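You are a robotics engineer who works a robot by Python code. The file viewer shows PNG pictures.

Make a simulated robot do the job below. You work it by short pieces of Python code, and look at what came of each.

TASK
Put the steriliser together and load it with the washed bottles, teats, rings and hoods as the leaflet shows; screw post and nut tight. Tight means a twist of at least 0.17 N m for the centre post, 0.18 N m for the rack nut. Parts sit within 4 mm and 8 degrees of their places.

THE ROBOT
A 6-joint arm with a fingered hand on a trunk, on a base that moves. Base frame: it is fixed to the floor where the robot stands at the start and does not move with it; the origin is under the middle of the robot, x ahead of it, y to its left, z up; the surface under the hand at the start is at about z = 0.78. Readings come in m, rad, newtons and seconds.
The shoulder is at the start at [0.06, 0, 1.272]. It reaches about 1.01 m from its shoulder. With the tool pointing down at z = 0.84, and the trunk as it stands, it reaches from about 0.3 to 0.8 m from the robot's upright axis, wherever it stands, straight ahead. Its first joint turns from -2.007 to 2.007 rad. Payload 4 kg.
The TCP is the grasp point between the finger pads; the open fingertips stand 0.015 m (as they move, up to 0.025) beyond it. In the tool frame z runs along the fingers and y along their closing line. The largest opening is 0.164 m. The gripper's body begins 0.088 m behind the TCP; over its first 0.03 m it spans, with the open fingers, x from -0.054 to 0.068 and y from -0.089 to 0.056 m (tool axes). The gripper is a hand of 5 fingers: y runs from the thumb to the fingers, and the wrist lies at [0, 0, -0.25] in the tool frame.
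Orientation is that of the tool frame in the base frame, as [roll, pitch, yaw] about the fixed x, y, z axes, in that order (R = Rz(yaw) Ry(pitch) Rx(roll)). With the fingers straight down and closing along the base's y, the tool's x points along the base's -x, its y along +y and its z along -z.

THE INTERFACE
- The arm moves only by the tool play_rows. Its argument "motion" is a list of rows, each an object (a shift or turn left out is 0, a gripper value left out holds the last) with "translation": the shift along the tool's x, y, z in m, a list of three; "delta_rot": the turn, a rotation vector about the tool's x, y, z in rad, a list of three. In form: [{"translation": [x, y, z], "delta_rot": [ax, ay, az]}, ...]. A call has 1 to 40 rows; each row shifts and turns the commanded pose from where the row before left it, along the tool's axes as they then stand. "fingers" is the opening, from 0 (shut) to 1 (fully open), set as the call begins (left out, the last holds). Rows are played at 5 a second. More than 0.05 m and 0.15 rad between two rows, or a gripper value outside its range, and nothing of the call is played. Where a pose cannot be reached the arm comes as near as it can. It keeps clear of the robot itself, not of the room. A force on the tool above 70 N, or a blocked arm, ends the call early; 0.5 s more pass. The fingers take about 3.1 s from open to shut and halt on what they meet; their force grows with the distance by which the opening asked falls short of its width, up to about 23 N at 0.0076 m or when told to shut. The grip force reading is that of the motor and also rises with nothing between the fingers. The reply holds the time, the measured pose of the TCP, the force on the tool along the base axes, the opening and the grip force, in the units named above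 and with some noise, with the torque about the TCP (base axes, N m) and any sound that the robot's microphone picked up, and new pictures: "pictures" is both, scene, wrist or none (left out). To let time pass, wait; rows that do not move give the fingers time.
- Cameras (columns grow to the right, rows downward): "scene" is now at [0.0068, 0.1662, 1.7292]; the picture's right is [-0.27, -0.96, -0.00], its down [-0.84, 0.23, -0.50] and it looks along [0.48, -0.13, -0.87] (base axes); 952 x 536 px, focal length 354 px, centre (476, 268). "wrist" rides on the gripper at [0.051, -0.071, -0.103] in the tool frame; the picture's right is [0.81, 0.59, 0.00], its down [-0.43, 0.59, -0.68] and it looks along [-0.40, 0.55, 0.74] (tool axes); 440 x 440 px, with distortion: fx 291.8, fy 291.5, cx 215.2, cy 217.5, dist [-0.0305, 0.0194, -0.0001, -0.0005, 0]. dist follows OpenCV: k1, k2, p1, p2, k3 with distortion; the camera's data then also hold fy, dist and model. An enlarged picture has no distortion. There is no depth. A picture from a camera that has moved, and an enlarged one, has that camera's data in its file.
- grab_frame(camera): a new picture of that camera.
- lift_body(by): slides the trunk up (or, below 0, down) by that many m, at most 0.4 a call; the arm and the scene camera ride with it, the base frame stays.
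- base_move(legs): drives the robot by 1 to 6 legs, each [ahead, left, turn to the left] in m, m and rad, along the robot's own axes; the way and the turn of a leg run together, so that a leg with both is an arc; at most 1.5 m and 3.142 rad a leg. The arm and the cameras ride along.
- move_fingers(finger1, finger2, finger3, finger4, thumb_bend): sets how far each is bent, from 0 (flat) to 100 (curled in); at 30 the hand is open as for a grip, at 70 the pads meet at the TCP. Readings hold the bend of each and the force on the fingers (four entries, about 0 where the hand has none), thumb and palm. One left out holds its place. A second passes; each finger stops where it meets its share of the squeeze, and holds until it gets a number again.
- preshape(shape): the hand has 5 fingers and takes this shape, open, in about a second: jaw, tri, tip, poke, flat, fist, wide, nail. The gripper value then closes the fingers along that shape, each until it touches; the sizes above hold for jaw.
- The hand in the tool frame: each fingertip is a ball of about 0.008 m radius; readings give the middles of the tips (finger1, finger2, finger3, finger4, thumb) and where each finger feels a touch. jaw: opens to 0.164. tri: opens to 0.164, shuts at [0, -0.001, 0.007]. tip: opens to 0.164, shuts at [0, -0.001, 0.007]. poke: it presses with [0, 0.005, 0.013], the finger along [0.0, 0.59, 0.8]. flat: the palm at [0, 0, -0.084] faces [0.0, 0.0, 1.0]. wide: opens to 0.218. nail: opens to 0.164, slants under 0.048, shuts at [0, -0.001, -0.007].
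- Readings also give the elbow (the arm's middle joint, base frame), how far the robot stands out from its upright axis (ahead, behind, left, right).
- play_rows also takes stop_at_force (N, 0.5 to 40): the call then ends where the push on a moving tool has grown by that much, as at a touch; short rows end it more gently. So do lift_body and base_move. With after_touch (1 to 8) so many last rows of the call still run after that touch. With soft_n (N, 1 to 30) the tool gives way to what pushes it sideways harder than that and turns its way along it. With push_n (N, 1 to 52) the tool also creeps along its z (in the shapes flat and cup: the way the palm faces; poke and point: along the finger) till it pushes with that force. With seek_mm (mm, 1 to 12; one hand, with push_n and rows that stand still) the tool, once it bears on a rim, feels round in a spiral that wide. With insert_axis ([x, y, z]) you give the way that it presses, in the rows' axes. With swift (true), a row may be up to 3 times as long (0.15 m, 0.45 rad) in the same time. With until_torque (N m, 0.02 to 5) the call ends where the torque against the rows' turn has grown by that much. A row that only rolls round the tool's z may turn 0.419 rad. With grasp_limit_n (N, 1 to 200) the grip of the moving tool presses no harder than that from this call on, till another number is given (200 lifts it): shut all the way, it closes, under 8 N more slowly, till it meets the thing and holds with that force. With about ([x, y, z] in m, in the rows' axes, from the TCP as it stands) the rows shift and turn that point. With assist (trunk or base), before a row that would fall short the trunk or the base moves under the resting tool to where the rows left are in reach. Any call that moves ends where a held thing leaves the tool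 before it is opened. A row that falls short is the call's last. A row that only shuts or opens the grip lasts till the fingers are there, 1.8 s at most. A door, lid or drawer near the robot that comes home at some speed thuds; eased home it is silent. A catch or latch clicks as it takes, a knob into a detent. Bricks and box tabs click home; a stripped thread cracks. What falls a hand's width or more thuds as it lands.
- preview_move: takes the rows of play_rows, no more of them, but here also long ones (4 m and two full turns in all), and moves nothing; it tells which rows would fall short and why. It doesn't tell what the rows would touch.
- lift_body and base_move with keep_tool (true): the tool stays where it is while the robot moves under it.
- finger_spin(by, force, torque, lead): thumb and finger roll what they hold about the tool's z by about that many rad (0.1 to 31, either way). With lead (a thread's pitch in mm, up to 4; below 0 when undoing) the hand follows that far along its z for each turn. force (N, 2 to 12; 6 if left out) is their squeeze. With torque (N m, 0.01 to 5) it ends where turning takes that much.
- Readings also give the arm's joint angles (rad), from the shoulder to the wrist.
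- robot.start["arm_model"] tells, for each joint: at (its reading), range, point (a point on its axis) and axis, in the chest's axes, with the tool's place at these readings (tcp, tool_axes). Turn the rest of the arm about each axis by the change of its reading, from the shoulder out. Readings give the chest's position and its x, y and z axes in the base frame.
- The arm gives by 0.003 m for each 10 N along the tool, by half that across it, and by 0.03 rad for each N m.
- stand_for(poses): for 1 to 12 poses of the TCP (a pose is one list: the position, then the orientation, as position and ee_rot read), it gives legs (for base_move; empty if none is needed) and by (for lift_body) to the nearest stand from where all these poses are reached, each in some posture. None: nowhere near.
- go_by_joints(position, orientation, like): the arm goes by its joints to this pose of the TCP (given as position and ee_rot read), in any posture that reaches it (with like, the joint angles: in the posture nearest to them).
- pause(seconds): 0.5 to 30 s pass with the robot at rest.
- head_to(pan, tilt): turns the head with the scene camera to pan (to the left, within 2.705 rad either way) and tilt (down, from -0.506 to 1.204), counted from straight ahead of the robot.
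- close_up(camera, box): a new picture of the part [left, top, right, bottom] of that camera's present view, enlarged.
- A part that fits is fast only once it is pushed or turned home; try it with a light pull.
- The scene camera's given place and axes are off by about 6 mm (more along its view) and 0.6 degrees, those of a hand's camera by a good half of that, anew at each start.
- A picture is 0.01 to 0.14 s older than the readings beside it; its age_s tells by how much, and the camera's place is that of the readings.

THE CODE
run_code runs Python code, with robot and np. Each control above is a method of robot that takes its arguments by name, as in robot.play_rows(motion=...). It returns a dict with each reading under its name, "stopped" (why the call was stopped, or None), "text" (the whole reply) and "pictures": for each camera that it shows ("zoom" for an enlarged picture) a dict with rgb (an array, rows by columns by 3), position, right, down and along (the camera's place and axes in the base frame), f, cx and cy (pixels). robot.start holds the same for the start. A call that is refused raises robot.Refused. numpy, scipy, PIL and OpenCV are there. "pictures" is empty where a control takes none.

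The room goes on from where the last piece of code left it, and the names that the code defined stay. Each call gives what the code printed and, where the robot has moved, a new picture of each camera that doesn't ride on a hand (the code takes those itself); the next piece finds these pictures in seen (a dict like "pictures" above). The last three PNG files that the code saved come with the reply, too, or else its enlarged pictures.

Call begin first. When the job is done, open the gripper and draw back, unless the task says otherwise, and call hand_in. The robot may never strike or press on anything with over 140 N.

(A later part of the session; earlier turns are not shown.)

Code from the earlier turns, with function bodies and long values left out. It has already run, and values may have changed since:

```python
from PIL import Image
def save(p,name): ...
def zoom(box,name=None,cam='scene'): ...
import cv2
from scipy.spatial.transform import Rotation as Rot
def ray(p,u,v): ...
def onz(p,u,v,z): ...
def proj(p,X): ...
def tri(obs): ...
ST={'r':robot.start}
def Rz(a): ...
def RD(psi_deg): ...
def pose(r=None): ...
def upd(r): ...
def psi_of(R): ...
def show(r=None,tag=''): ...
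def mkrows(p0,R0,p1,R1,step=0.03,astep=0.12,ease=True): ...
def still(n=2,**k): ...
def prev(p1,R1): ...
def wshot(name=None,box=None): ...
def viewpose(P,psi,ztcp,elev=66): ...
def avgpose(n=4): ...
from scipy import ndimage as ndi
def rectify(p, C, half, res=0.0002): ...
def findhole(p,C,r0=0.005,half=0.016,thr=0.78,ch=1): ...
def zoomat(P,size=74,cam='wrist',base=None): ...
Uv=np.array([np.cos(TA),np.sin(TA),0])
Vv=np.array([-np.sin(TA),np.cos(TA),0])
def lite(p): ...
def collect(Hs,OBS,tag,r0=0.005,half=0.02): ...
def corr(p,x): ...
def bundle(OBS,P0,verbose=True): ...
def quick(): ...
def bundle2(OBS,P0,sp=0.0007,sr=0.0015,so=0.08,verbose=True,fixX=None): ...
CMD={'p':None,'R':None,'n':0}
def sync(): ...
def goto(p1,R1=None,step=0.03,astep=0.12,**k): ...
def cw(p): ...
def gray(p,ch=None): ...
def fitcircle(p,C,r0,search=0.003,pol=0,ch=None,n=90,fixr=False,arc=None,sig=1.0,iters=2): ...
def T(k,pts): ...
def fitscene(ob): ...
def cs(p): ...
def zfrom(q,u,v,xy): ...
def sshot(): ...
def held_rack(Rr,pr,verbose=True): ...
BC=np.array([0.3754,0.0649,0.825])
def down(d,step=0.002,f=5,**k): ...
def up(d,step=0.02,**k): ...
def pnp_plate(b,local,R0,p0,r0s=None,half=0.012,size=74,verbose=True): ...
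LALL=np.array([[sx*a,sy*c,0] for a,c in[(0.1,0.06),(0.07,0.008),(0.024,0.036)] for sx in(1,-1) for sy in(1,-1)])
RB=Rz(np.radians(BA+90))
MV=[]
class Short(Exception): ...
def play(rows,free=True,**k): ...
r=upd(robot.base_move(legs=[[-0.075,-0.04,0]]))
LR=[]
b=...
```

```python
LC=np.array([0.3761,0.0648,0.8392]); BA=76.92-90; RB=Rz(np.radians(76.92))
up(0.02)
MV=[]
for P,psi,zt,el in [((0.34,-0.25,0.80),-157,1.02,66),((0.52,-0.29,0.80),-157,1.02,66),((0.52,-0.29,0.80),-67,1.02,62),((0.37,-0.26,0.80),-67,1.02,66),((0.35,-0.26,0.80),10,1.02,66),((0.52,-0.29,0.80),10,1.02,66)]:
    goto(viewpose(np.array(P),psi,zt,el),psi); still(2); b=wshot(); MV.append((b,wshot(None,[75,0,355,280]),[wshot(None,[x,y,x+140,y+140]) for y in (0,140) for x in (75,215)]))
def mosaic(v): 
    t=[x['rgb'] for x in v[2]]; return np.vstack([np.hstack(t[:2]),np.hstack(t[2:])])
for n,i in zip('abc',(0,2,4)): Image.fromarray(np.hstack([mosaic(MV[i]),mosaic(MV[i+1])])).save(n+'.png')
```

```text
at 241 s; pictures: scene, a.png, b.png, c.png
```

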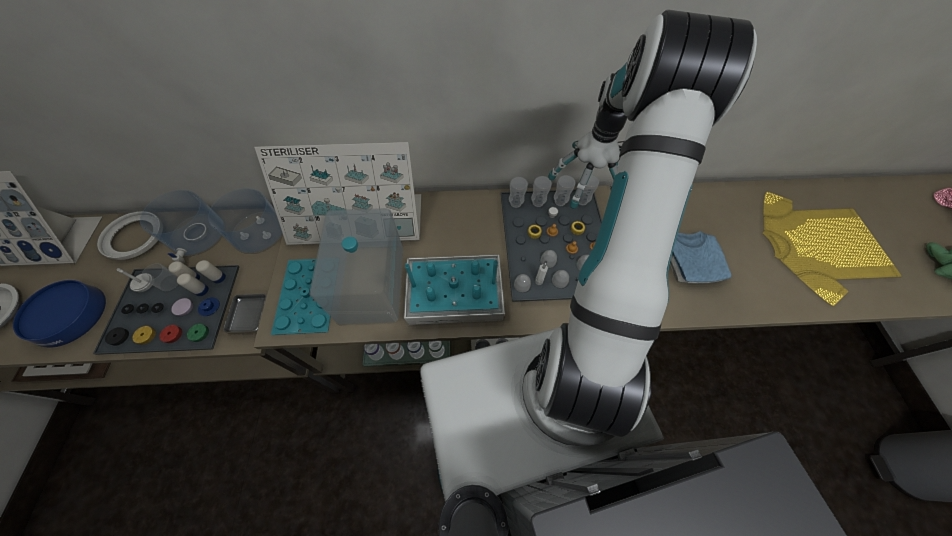

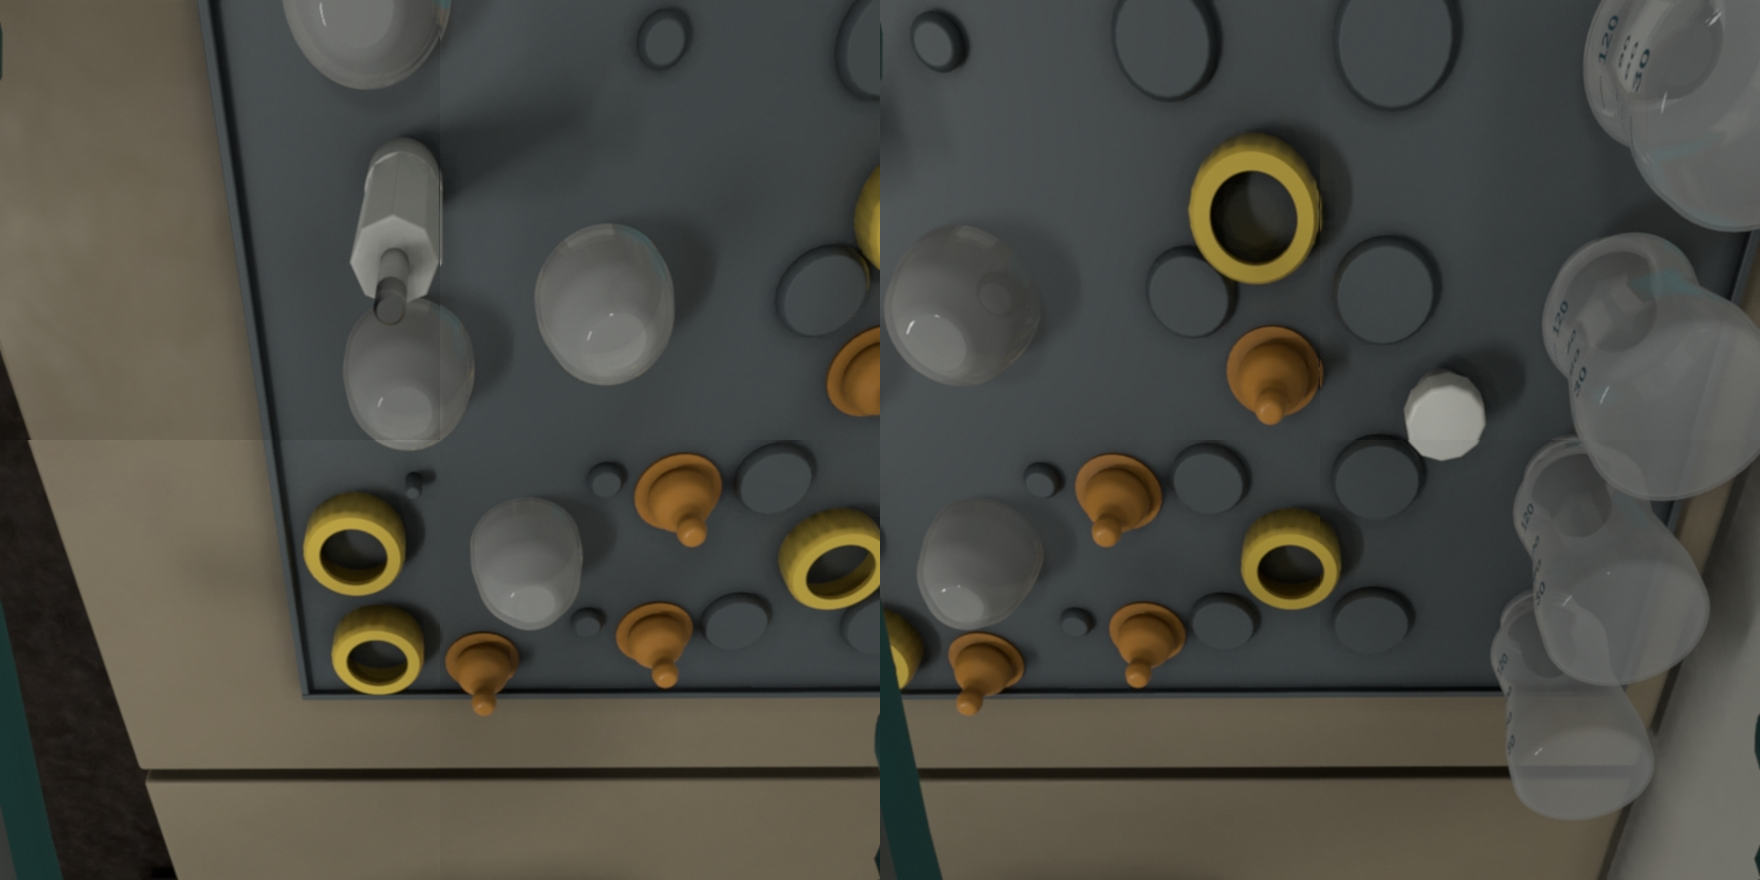

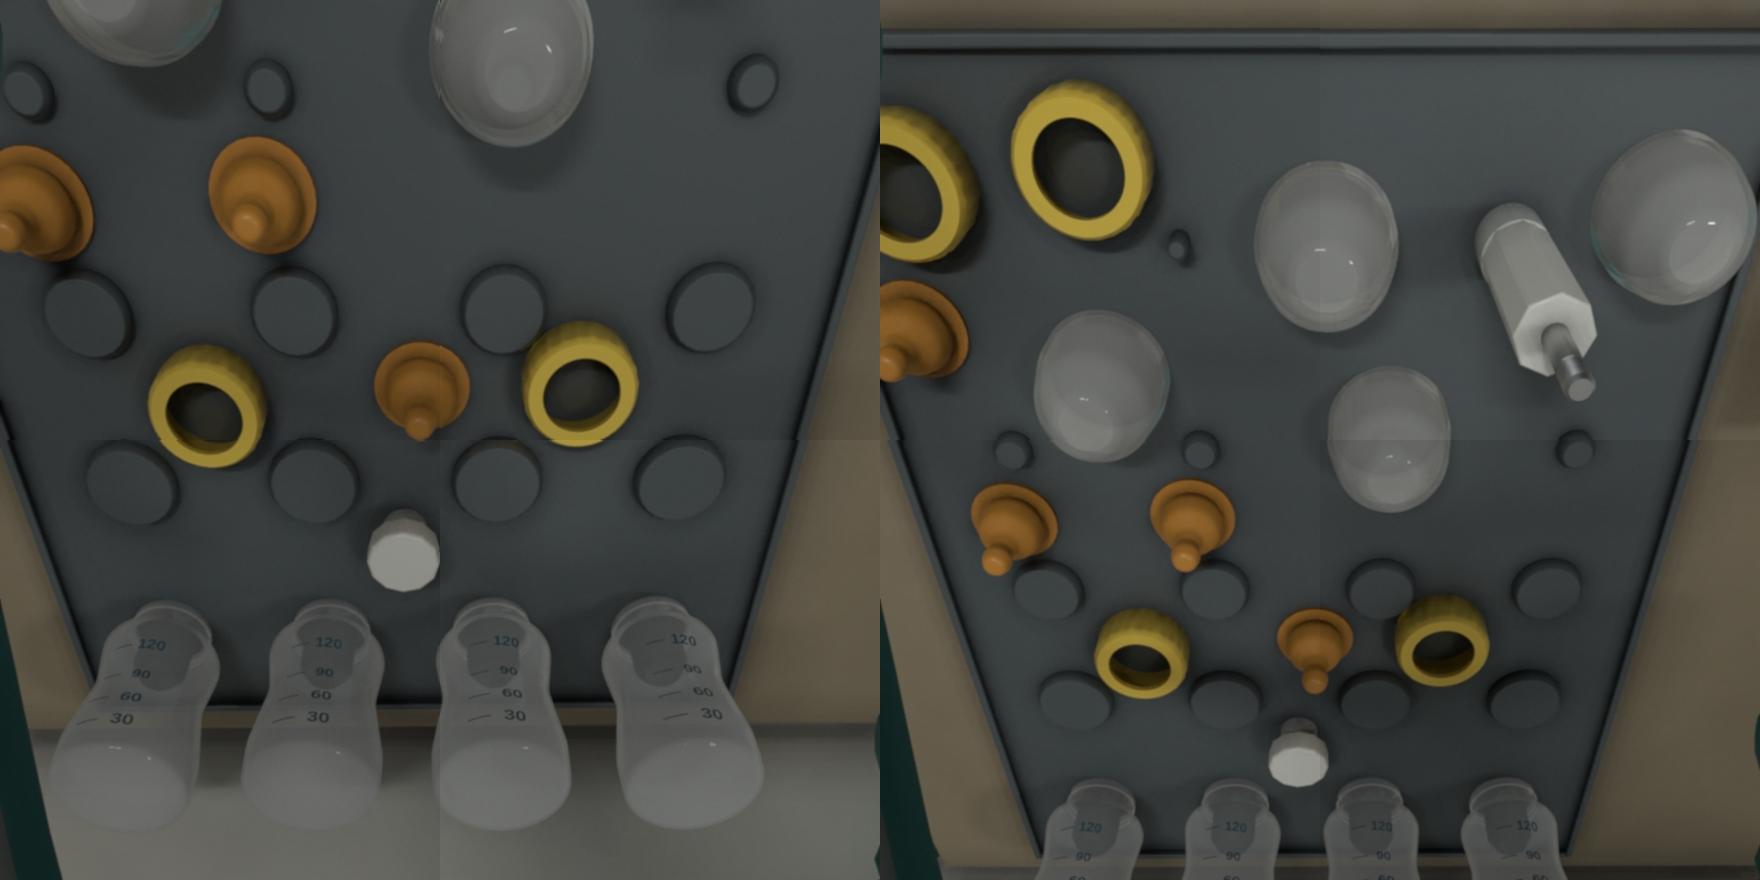

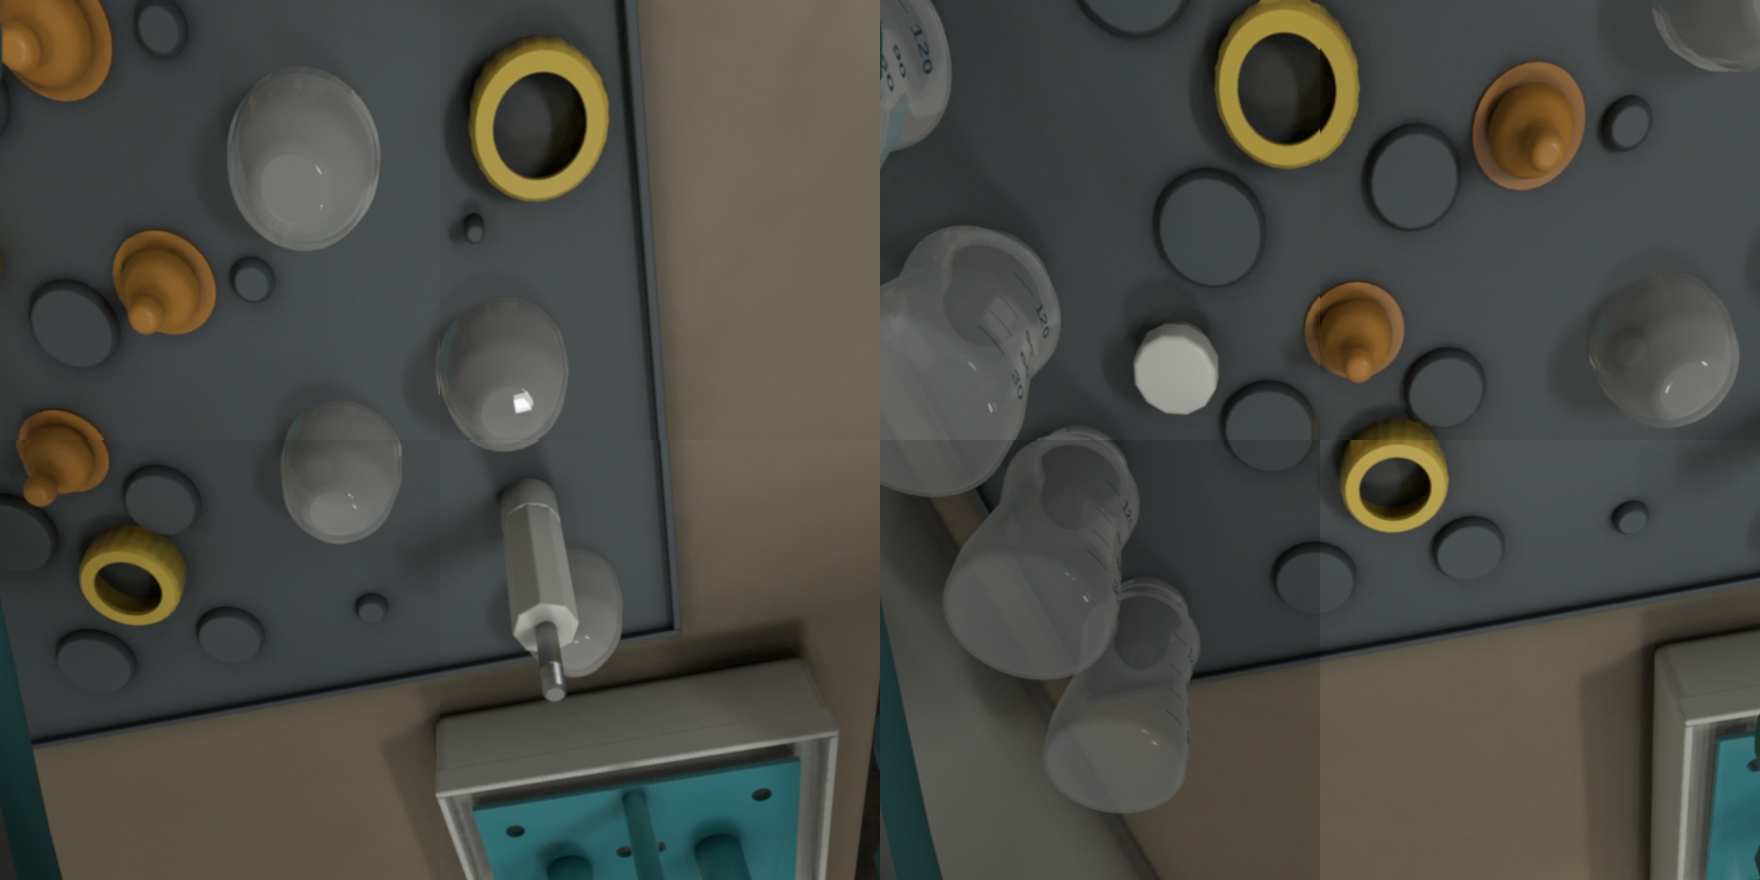

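```python
def mo(i,u,v):
    k=int(u>=440)+2*int(v>=440); return (cw(MV[i][2][k]),u%440,v%440)
FE=dict(post={0:(390,308),3:(701,386),4:(555,693)},postb={0:(396,259),3:(675,333),4:(546,627)},
nut={1:(564,417),2:(403,558),3:(418,765),5:(296,369)},
R1={1:(374,215),2:(581,392),3:(562,651),4:(131,585),5:(514,487)},R2={1:(411,570),2:(205,415),3:(262,665),5:(407,89)},R3={0:(353,554),3:(198,168),4:(539,124)},R4={0:(377,662),3:(25,195)},
T1={1:(390,408),2:(419,425),3:(435,679),4:(40,490),5:(478,367)},T2={0:(692,532),1:(226,532),2:(249,222),3:(306,556),4:(145,317),5:(667,152)},T3={0:(665,675),1:(258,675),2:(8,232),3:(116,560),4:(18,48)},T4={0:(484,703),1:(89,703),3:(10,365)},
H1={0:(362,12),3:(810,232),4:(578,645)},H2={0:(403,413),3:(448,277),4:(508,412)},H3={0:(612,340),1:(56,343),2:(513,82),3:(511,475),4:(338,513),5:(805,395)},H4={0:(530,603),1:(82,605),3:(212,425),4:(296,188)},
B1={2:(690,783),5:(236,765)},B2={2:(502,785),1:(795,425),5:(150,612)},B3={2:(313,785),1:(745,622)},B4={2:(122,785),1:(703,772)},
pin={0:(413,492),3:(298,252),4:(474,232)},wallc={1:(780,690)})
OBJ={}
for k,d in FE.items():
    if len(d)<2: continue
    X,e=tri([mo(i,*uv) for i,uv in d.items()]); OBJ[k]=X; print(k,X,e,'U,V %.3f %.3f'%(X@Uv,X@Vv))
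def width(i,a,b,X):
    q1,u1,v1=mo(i,*a); q2,u2,v2=mo(i,*b); return np.linalg.norm(onz(q1,u1,v1,X[2])-onz(q2,u2,v2,X[2]))
print('post',width(0,(352,262),(440,258),OBJ['postb']),'nut',width(2,(368,558),(439,558),OBJ['nut']),'bottle',width(2,(434,775),(571,775),OBJ['B2']))
print('postfoot',onz(*mo(0,405,165),0.785),onz(*mo(4,528,500),0.785))
print('wall',onz(*mo(2,400,738),0.78)@Uv,onz(*mo(2,800,724),0.78)@Uv,onz(*mo(2,50,735),0.78)@Uv)
```

```text
post [ 0.3445 -0.186   0.9041] [0.0009, 0.0005, 0.0006] U,V 0.377 -0.105
postb [ 0.3447 -0.1859  0.8695] [0.0011, 0.0003, 0.0009] U,V 0.377 -0.105
nut [ 0.5642 -0.3152  0.8095] [0.0011, 0.0005, 0.0013, 0.0009] U,V 0.620 -0.182
R1 [ 0.514  -0.2333  0.8006] [0.0009, 0.0006, 0.0011, 0.0005, 0.0015] U,V 0.553 -0.114
R2 [ 0.4894 -0.3727  0.8018] [0.0014, 0.0007, 0.0001, 0.0011] U,V 0.560 -0.255
R3 [ 0.2873 -0.3185  0.801 ] [0.0005, 0.0001, 0.0006] U,V 0.351 -0.247
R4 [ 0.2818 -0.3743  0.8066] [0.001, 0.001] U,V 0.358 -0.303
T1 [ 0.504  -0.2922  0.8173] [0.0008, 0.0005, 0.001, 0.0006, 0.0018] U,V 0.556 -0.173
T2 [ 0.4258 -0.3274  0.8182] [0.0012, 0.0011, 0.0008, 0.0008, 0.0005, 0.0015] U,V 0.488 -0.225
T3 [ 0.4104 -0.4035  0.817 ] [0.0011, 0.0005, 0.0008, 0.0005, 0.0002] U,V 0.490 -0.303
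T4 [ 0.3269 -0.4022  0.8173] [0.0005, 0.0002, 0.0003] U,V 0.408 -0.320
H1 [ 0.3454 -0.1356  0.824 ] [0.0031, 0.0028, 0.0018] U,V 0.367 -0.056
H2 [ 0.3293 -0.248   0.8287] [0.0008, 0.0009, 0.0002] U,V 0.376 -0.169
H3 [ 0.4038 -0.2394  0.8287] [0.0009, 0.0006, 0.0026, 0.0024, 0.0013, 0.0035] U,V 0.447 -0.144
H4 [ 0.3586 -0.3404  0.8276] [0.0008, 0.0014, 0.0018, 0.0015] U,V 0.425 -0.253
B1 [ 0.642  -0.2173  0.8873] [0.0005, 0.0005] U,V 0.674 -0.070
B2 [ 0.6261 -0.2907  0.8865] [0.0011, 0.0014, 0.0009] U,V 0.675 -0.145
B3 [ 0.6125 -0.3639  0.883 ] [0.0005, 0.0005] U,V 0.678 -0.219
B4 [ 0.5955 -0.4389  0.8823] [0.0008, 0.0008] U,V 0.678 -0.296
pin [ 0.3193 -0.2973  0.7967] [0.0005, 0.0007, 0.0009] U,V 0.377 -0.219
post 0.022961076818245083 nut 0.029491531557720493 bottle 0.05334029897583494
postfoot [ 0.3467 -0.1835  0.785 ] [ 0.3435 -0.1864  0.785 ]
wall 0.7575321400335178 0.7500231875029145 0.752432072912802
at 241 s; pictures: none, as the robot has not moved
```

```python
PO=np.array([0.3446,-0.1859,0.8695])
goto([PO[0],PO[1],1.02],-13); upd(robot.preshape(shape='tip')); still(3,fingers=0.25)
goto([PO[0],PO[1],0.93],-13,step=0.015); still(2); show()
b=wshot('a.png'); z=cw(zoomat(PO+[0,0,0.0],130,base=b)); 
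def mark(q,pts,name=None,circ=None):
    im=np.ascontiguousarray(q['rgb']).astype(np.uint8).copy()
    for u,v in proj(q,np.array(pts)): cv2.drawMarker(im,(int(round(u)),int(round(v))),(255,0,0),cv2.MARKER_CROSS,9,1)
    for C,r in (circ or []):
        th=np.linspace(0,2*np.pi,36,endpoint=False)
        for u,v in proj(q,np.array(C)+r*np.stack([np.cos(th),np.sin(th),0*th],1)): cv2.circle(im,(int(round(u)),int(round(v))),1,(255,0,255),-1)
    if name: Image.fromarray(im).save(name)
    return im
mark(z,[OBJ['post'],PO],'b.png',[(PO,0.012),(np.r_[PO[:2],0.785],0.011)])
```

```text
t 250.1 p [ 0.3459 -0.1863  0.928 ] psi -12.9 z [ 0.0006 -0.0018 -1.    ] F [0.7, -0.3, -0.4] T [-0.01, 0.0, 0.01] op 0.0407 ff 0.0 [0.1, 0.1, 0.0, 0.0, 0.0, 0.0]
at 250 s; pictures: scene, a.png, b.png
```

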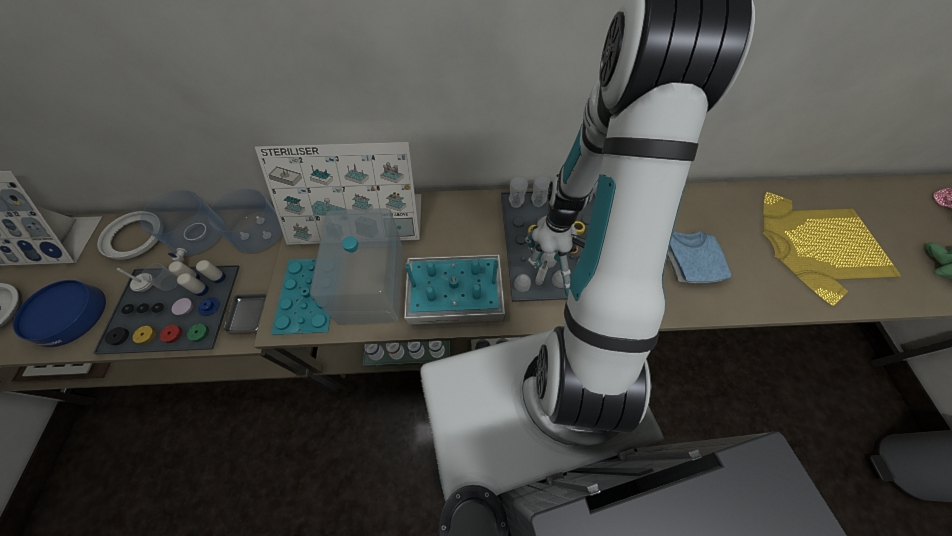

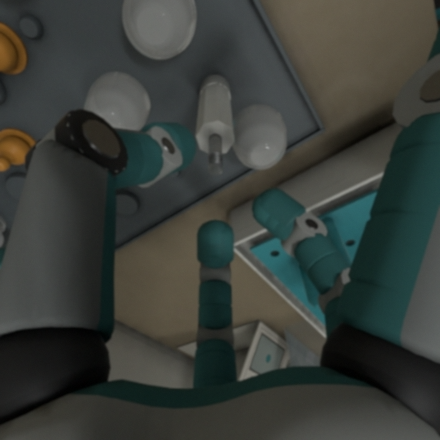

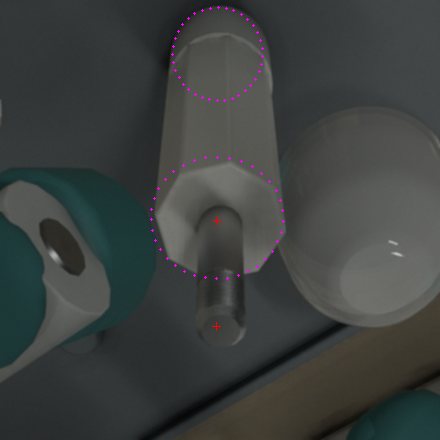

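```python
goto([PO[0],PO[1],0.860],-13,step=0.006,stop_at_force=3); show()
r=still(5,fingers=0,grasp_limit_n=12); r=still(3); show(); print(r['fingertips'],r.get('touch'))
b0=wshot(); z0=cw(zoomat(np.r_[PO[:2],0.80],150,base=b0)); tp0,tR0=pose()
mark(z0,[PO],'a.png',[(np.r_[PO[:2],0.785],0.011)])
up(0.025,0.004,stop_at_force=6); up(0.05); still(3); show(); print(ST['r'].get('mean force'))
b1=wshot('b.png'); tp,tR=pose(); Pf=tp+tR@tR0.T@(np.r_[PO[:2],0.785]-tp0); Pm=tp+tR@tR0.T@(np.r_[PO[:2],0.80]-tp0)
z1=cw(zoomat(Pm,150,base=b1)); mark(z1,[Pf],'c.png',[(Pf,0.011)])
```

```text
t 253.6 p [ 0.3454 -0.1858  0.8598] psi -12.9 z [ 0.0026 -0.0022 -1.    ] F [0.1, 0.2, 1.2] T [0.02, -0.01, -0.01] op 0.0407 ff 0.0 [0.0, 0.1, 0.1, 0.1, 0.0, 0.1]
 t 256.4 p [ 0.3452 -0.1857  0.8597] psi -13.0 z [ 0.0006 -0.0018 -1.    ] F [-0.1, -0.9, -0.5] T [0.0, 0.04, 0.0] op 0.0196 ff 8.3 [0.0, 5.6, 3.4, 0.0, 8.2, 0.0]
[[0.0886, -0.029, 0.0051], [0.0114, 0.0147, 0.0072], [-0.0098, 0.0138, 0.0069], [-0.0898, -0.0293, 0.0044], [-0.0001, -0.0167, 0.0074]] [None, [0.0078, 0.0096, 0.0059], [-0.006, 0.0096, 0.0058], None, [0.0011, -0.0122, 0.0072]]
 t 260.5 p [ 0.3454 -0.186   0.9339] psi -13.0 z [ 0.0006 -0.0018 -1.    ] F [0.8, 0.3, -0.4] T [-0.01, 0.02, 0.05] op 0.0196 ff 12.5 [0.0, 7.5, 5.4, 0.0, 10.9, 0.0]
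[0.02, 0.24, -0.82]
at 261 s; pictures: scene, a.png, b.png, c.png
```

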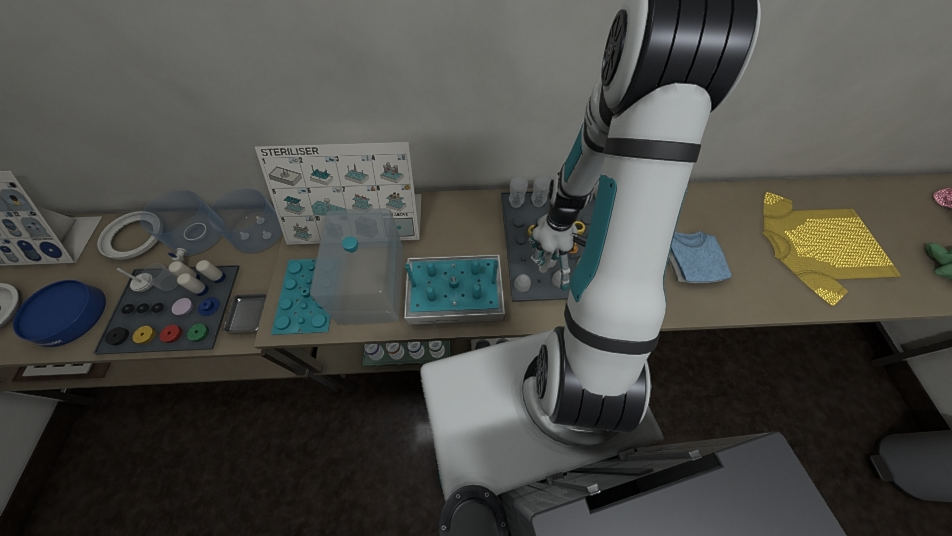

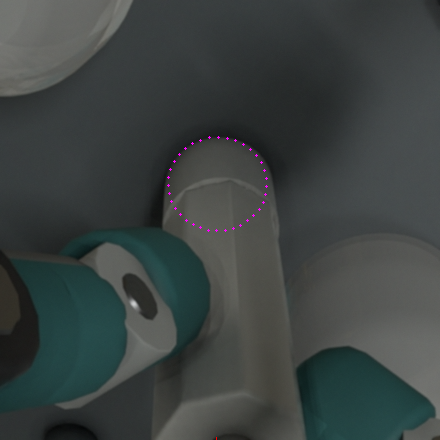

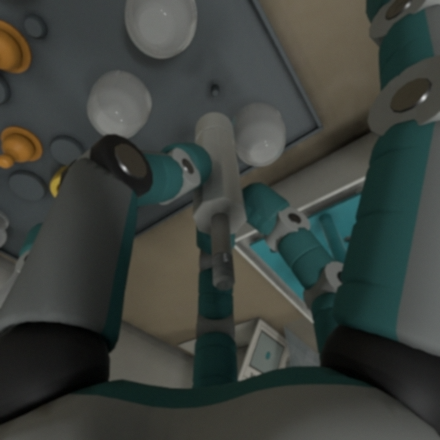

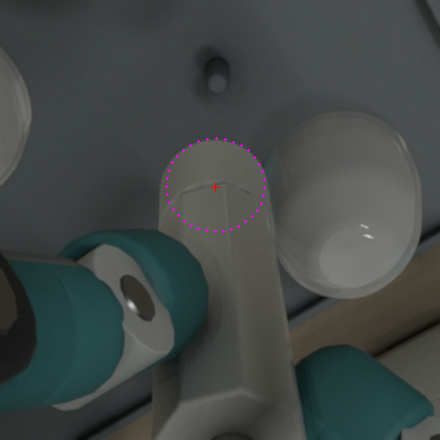

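```python
goto([PO[0],PO[1],1.06],-13); goto([LC[0],LC[1],1.06],-13); goto([LC[0],LC[1],0.985],-13,step=0.012); still(2); show()
tp,tR=pose(); b=wshot()
zb=cw(zoomat(tp+tR@[0,0,0.085],90,base=b)); zt=cw(zoomat(tp+tR@[0,0,-0.03],110,base=b))
Image.fromarray(np.hstack([b['rgb'],zb['rgb'],zt['rgb']])).save('a.png')
s=sshot(); zs=cs(zoomat(tp+[0,0,-0.03],90,'scene',s)); save(zs,'b.png')
```

```text
t 269.7 p [0.3778 0.065  0.9835] psi -12.9 z [ 0.0013  0.0013 -1.    ] F [0.2, 0.3, -0.3] T [0.03, 0.02, -0.01] op 0.0189 ff 12.5 [0.0, 8.3, 4.8, 0.0, 11.4, 0.1]
at 270 s; pictures: scene, a.png, b.png
```

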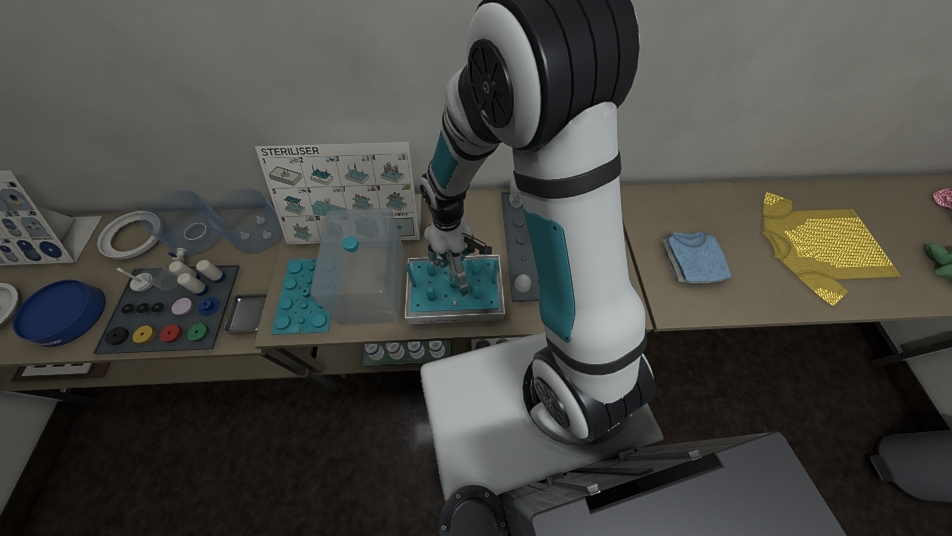

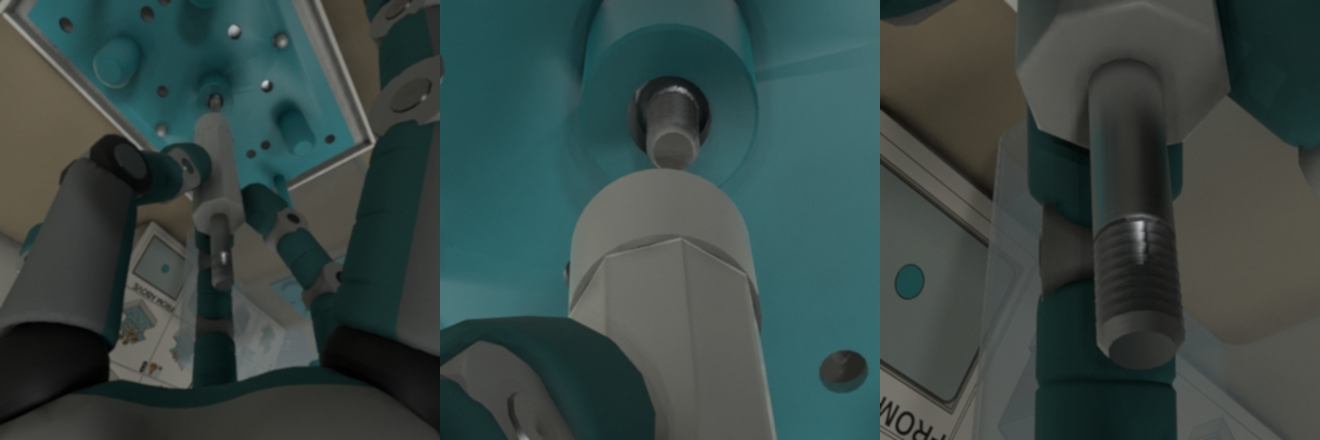

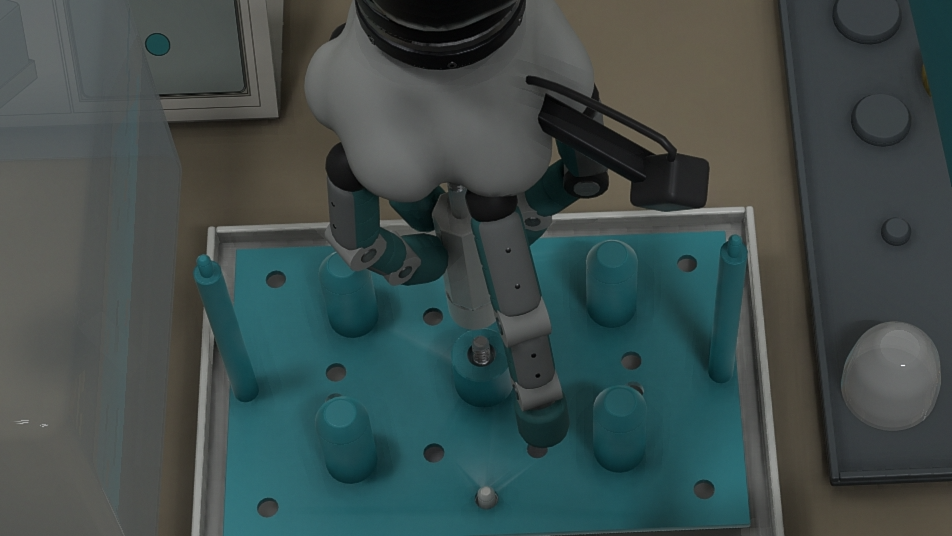

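```python
zbot=tp[2]-(0.8597-0.785); print('zbot',zbot)
az=np.degrees(np.arctan2(*(zb['position']-tp)[[1,0]])); print(az)
f=fitcircle(zb,[tp[0],tp[1],zbot],0.0115,0.004,pol=-1,ch=[1,0,0],arc=(az-80,az+80),iters=3); print('bottom',f)
fb=fitcircle(zb,[LC[0],LC[1],0.868],0.0065,0.002,pol=1,ch=1); print('boss hole',fb)
st=onz(zb,235,150,0.8815); print('stud',st)
top=onz(zt,262,351,zbot+0.119); oc=onz(zt,242,76,zbot+0.0845); print('top',top,'oct',oc)
print('tool',tp,tR[:,2])
print('scene stud',onz(zs,481,343,0.8815),'bottom',onz(zs,473,307,zbot),'oct',onz(zs,459,211,zbot+0.0845))
for v in (218,311): print(zfrom(zt,258,v,top[:2]+0.004*np.array([np.cos(np.radians(az)),np.sin(np.radians(az))])))
g=gray(zt)[200:330,235:255].mean(1); import scipy.signal as sg
pk=sg.find_peaks(ndi.gaussian_filter1d(g,1)-ndi.gaussian_filter1d(g,6),distance=6)[0]+200
print(np.diff([zfrom(zt,245,v,top[:2]+0.004*np.array([np.cos(np.radians(az)),np.sin(np.radians(az))]))[2] for v in pk]))
mark(zb,[st],'a.png',[(f[0],f[1])])
```

```text
zbot 0.9088
-140.02147456768247
bottom (array([0.3781, 0.0664, 0.9088]), np.float64(0.012098247710865359), np.float64(1.0))
boss hole (array([0.3755, 0.0657, 0.868 ]), np.float64(0.006509303517390249), np.float64(0.5888888888888889))
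stud [0.3744 0.0659 0.8815]
top [0.376  0.0693 1.0278] oct [0.3758 0.0674 0.9933]
tool [0.3778 0.065  0.9835] [ 0.0013  0.0013 -1.    ]
scene stud [0.3739 0.0648 0.8815] bottom [0.378  0.0659 0.9088] oct [0.3764 0.0672 0.9933]
[0.373  0.0666 1.0158]
[0.3732 0.0664 1.0264]
[0.0012 0.0012 0.0014 0.0012 0.0014 0.0012 0.0013 0.0012 0.0014 0.0008]
at 270 s; pictures: a.png
```

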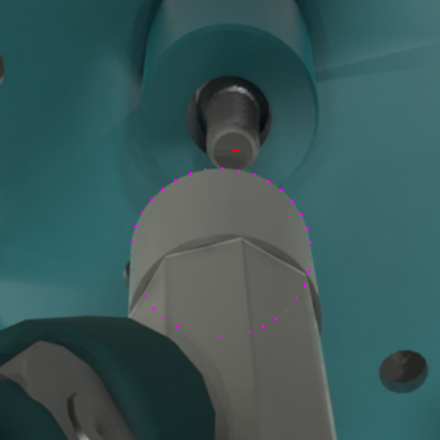

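```python
def align_rot(a,b=(0,0,1)):
    a=np.array(a,float)/np.linalg.norm(a); b=np.array(b,float); c=np.cross(a,b); s=np.linalg.norm(c)
    return np.eye(3) if s<1e-9 else Rot.from_rotvec(c/s*np.arctan2(s,a@b)).as_matrix()
def shift(d,Q=None,pivot=None,step=0.01,**k):
    p=CMD['p'].copy(); R=CMD['R'].copy()
    if Q is not None:
        if pivot is not None: p=pivot+Q@(p-pivot)
        R=Q@R
    return goto(p+np.array(d,float),R,step=step,**k)
Q=align_rot([-0.0019,0.0023,0.119])
shift([-0.003,-0.0005,-0.016],Q,np.array([0.378,0.0662,zbot]),step=0.005); still(2); show()
def meas_post():
    global zb,zt,zs
    tp,tR=pose(); b=wshot(); zbot=tp[2]-0.0747
    zb=cw(zoomat(tp+tR@[0,0,0.09],90,base=b)); zt=cw(zoomat(tp+tR@[0,0,-0.03],110,base=b))
    f=fitcircle(zb,[tp[0],tp[1],zbot],0.012,0.004,pol=-1,ch=[1,0,0],arc=(az-80,az+80),iters=3); print('bottom',f)
    r=pnp_plate(b,LALL,RB,LC); print('offset to rack centre',f[0][:2]-r[0][:2],'gap',zbot-r[0][2]-0.042)
    Image.fromarray(np.hstack([b['rgb'],mark(zb,[np.r_[r[0][:2],r[0][2]+0.042]],None,[(f[0],f[1])]),zt['rgb']])).save('a.png')
    s=sshot(); zs=cs(zoomat(tp+[0,0,-0.05],60,'scene',s)); save(zs,'b.png')
meas_post()
```

```text
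t 272.3 p [0.3768 0.0624 0.9685] psi -12.9 z [-0.0154  0.0226 -0.9996] F [0.1, 0.0, -0.7] T [0.0, 0.02, 0.03] op 0.0189 ff 12.1 [0.0, 9.0, 4.5, 0.1, 11.8, 0.0]
bottom (array([0.3746, 0.0653, 0.8938]), np.float64(0.012110582326495836), np.float64(1.0))
9 p [0.3749 0.0658 0.8396] yaw 76.9955487649285 n [-0.0007  0.      1.    ] rms 0.03135820826262585
offset to rack centre [-0.0004 -0.0004] gap 0.012189749881717428
at 272 s; pictures: scene, a.png, b.png
```

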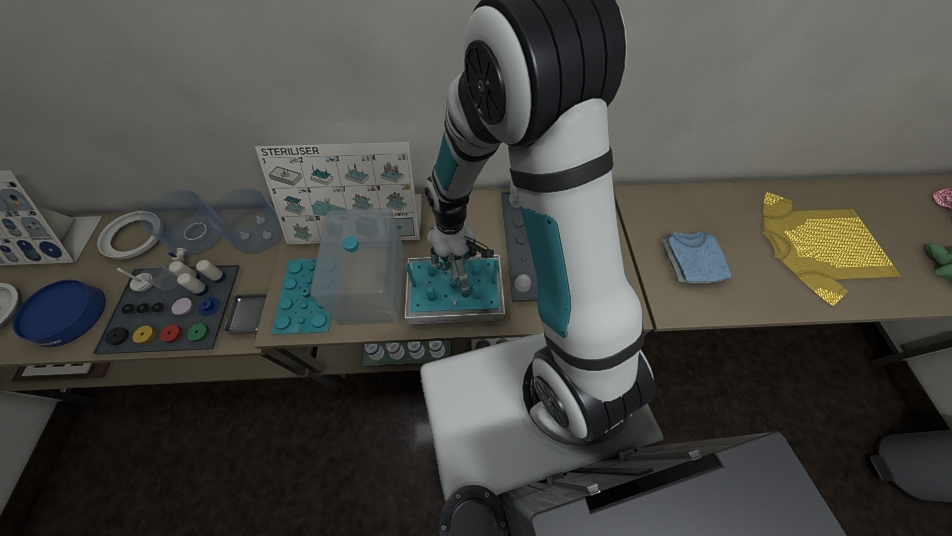

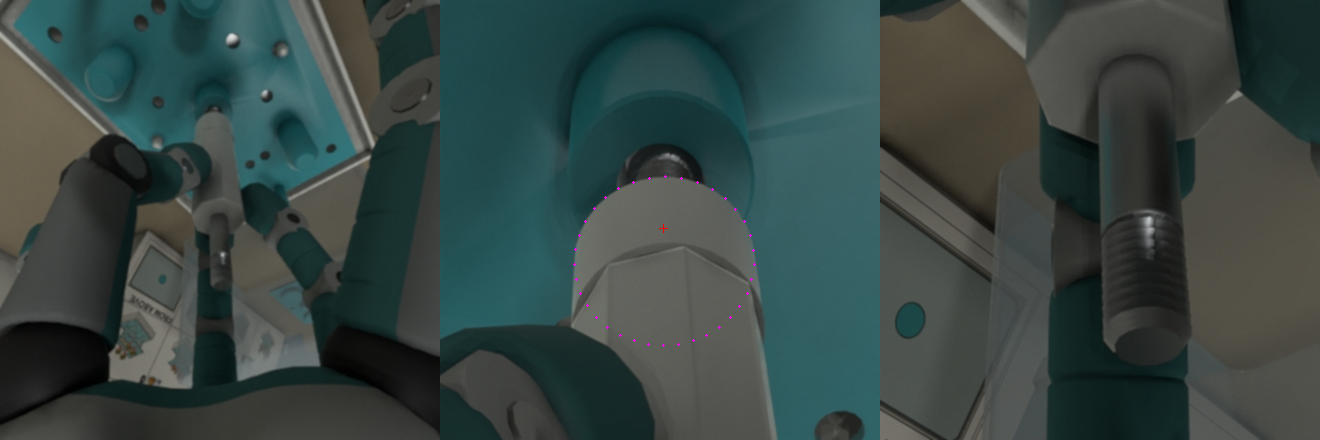

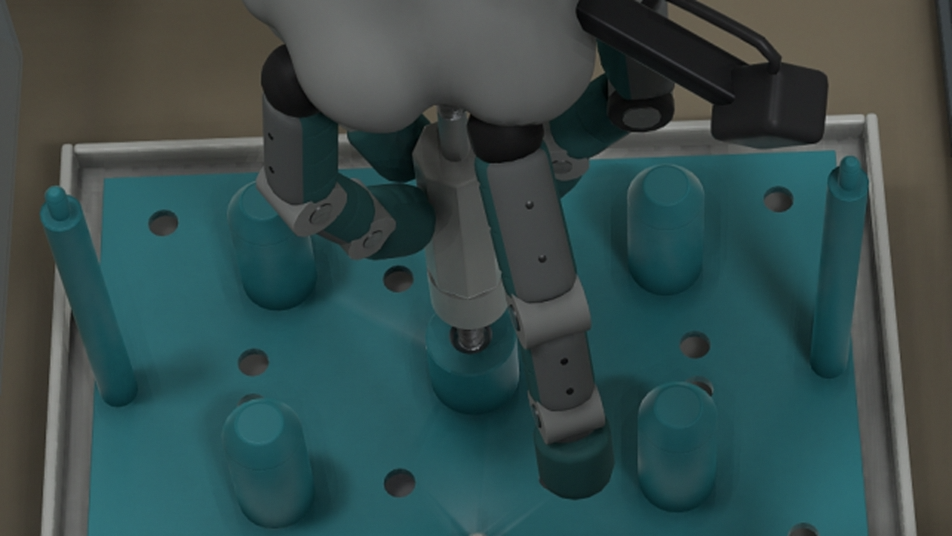

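```python
r=down(0.022,0.001,2.5); show(); r=still(3); print(r.get('mean force')); meas_post()
```

```text
t 277.2 p [0.376  0.0629 0.9465] psi -12.8 z [-0.0134  0.0221 -0.9997] F [0.3, 0.1, -1.0] T [0.03, -0.02, 0.0] op 0.0189 ff 11.9 [0.0, 9.1, 4.7, 0.0, 11.6, 0.0]
[-0.23, 0.26, -0.23]
bottom (array([0.3753, 0.0662, 0.8718]), np.float64(0.012160630996443498), np.float64(1.0))
9 p [0.3751 0.0657 0.8399] yaw 77.0134080377234 n [-0.0033 -0.0025  1.    ] rms 0.1595051672904237
offset to rack centre [0.0002 0.0005] gap -0.01013921954396376
at 278 s; pictures: scene, a.png, b.png
```

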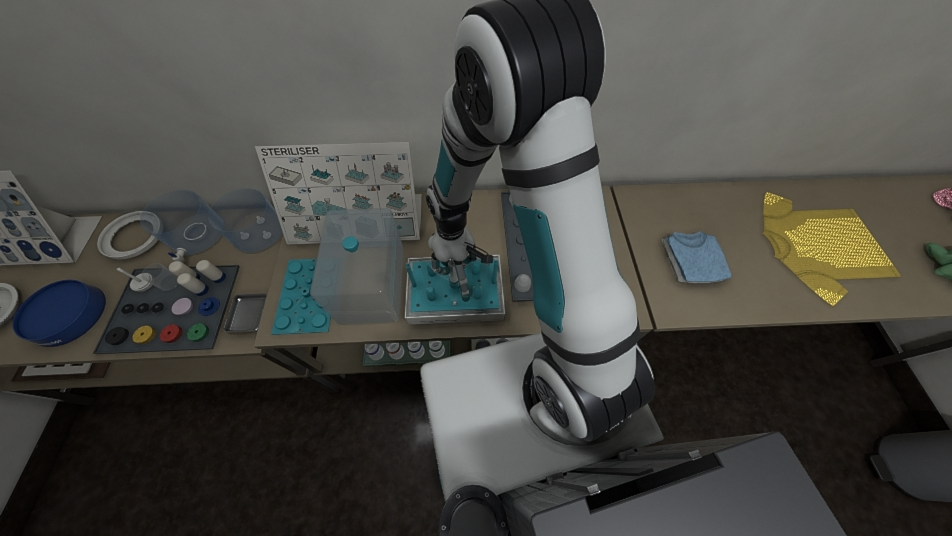

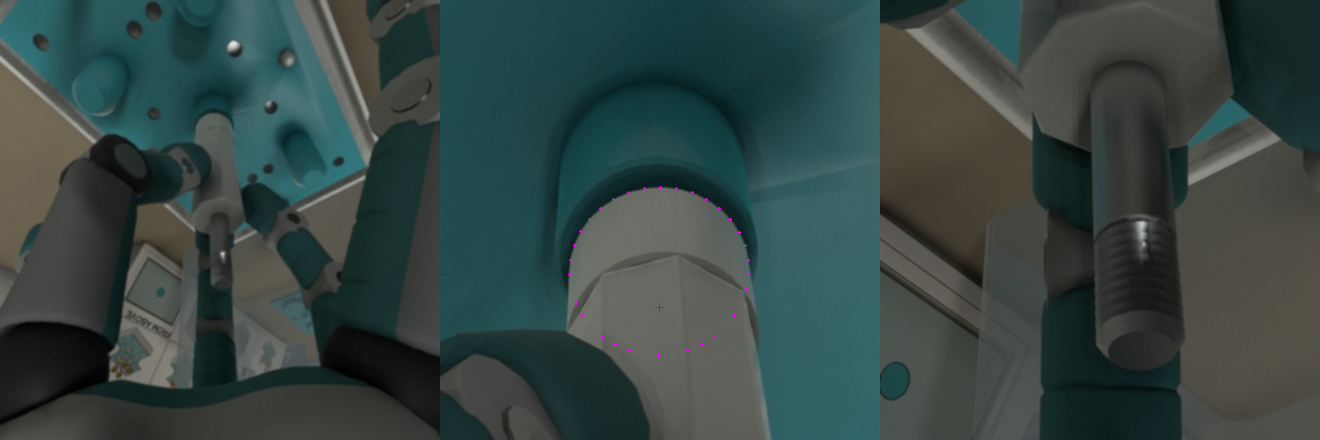

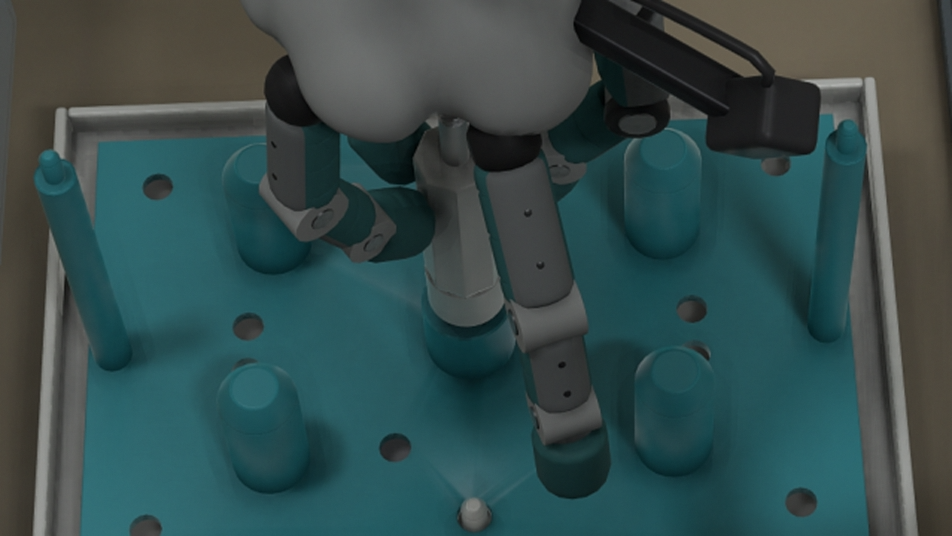

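```python
r=down(0.005,0.0005,2.5); show(); r=still(3); print(r.get('mean force'))
r=upd(robot.finger_spin(by=3.0,force=6,torque=0.1,lead=1.25)); print(r['text']); sync()
def look_post():
    tp,tR=pose(); b=wshot()
    zb=cw(zoomat(np.r_[LC[:2],0.87],90,base=b)); zt=cw(zoomat(np.r_[LC[:2],0.97],130,base=b))
    Image.fromarray(np.hstack([b['rgb'],zb['rgb'],zt['rgb']])).save('a.png')
    s=sshot(); zs=cs(zoomat(tp+[0,0,-0.05],60,'scene',s)); save(zs,'b.png'); return zb,zt
zb,zt=look_post()
```

```text
STOPPED: stopped in row 4: the force on the tool changed by as much as was asked; the commanded pose now lies on the row's line, as far along as the tool got
 t 279.5 p [0.3765 0.0632 0.9449] psi -12.9 z [-0.012   0.0239 -0.9996] F [2.1, 0.4, -2.8] T [0.01, -0.01, 0.02] op 0.019 ff 11.9 [0.0, 9.0, 4.6, 0.0, 10.8, 0.0]
[1.62, 0.92, -2.28]
time: 289.5
position: [0.3756, 0.0638, 0.9445]
ee_rot: [-3.124, 0.017, -0.081]
wrist_force: [0.0, 0.5, 1.0]
mean force: [-0.68, 0.32, -0.08]
wrist_torque: [0.0, 0.02, -0.03]
opening: 0.0269
finger_force: 0.1
shape: tip
bend: [8.0, 63.0, 63.0, 0.0, 63.0]
finger forces: [0.0, 0.1, 0.0, 0.0, 0.0, 0.1]
fingertips: [[0.1079, -0.035, -0.0069], [0.0146, 0.0174, 0.0069], [-0.0127, 0.0178, 0.0071], [-0.1131, -0.037, -0.0109], [-0.0001, -0.023, 0.0071]]
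joint angles: [-0.243, 0.539, 0.0, 2.213, 0.059, 0.398, 1.841]
elbow: [0.1896, 0.0108, 1.5553]
trunk travel left (down, up): [-0.8, 0.19]
robot x, y, heading: [-0.0772, -0.04, -0.003]
stands out: [0.574, 0.342, 0.311, 0.311]
chest position: [-0.0729, -0.038, 1.2716]
chest axes: [[1.0, 0.0, -0.0013], [0.0, 1.0, -0.0013], [0.0013, 0.0013, 1.0]]
head pan, tilt: [-0.271, 1.054]
fingers rolled: 3.002
strokes: 2
at 290 s; pictures: scene, a.png, b.png
```

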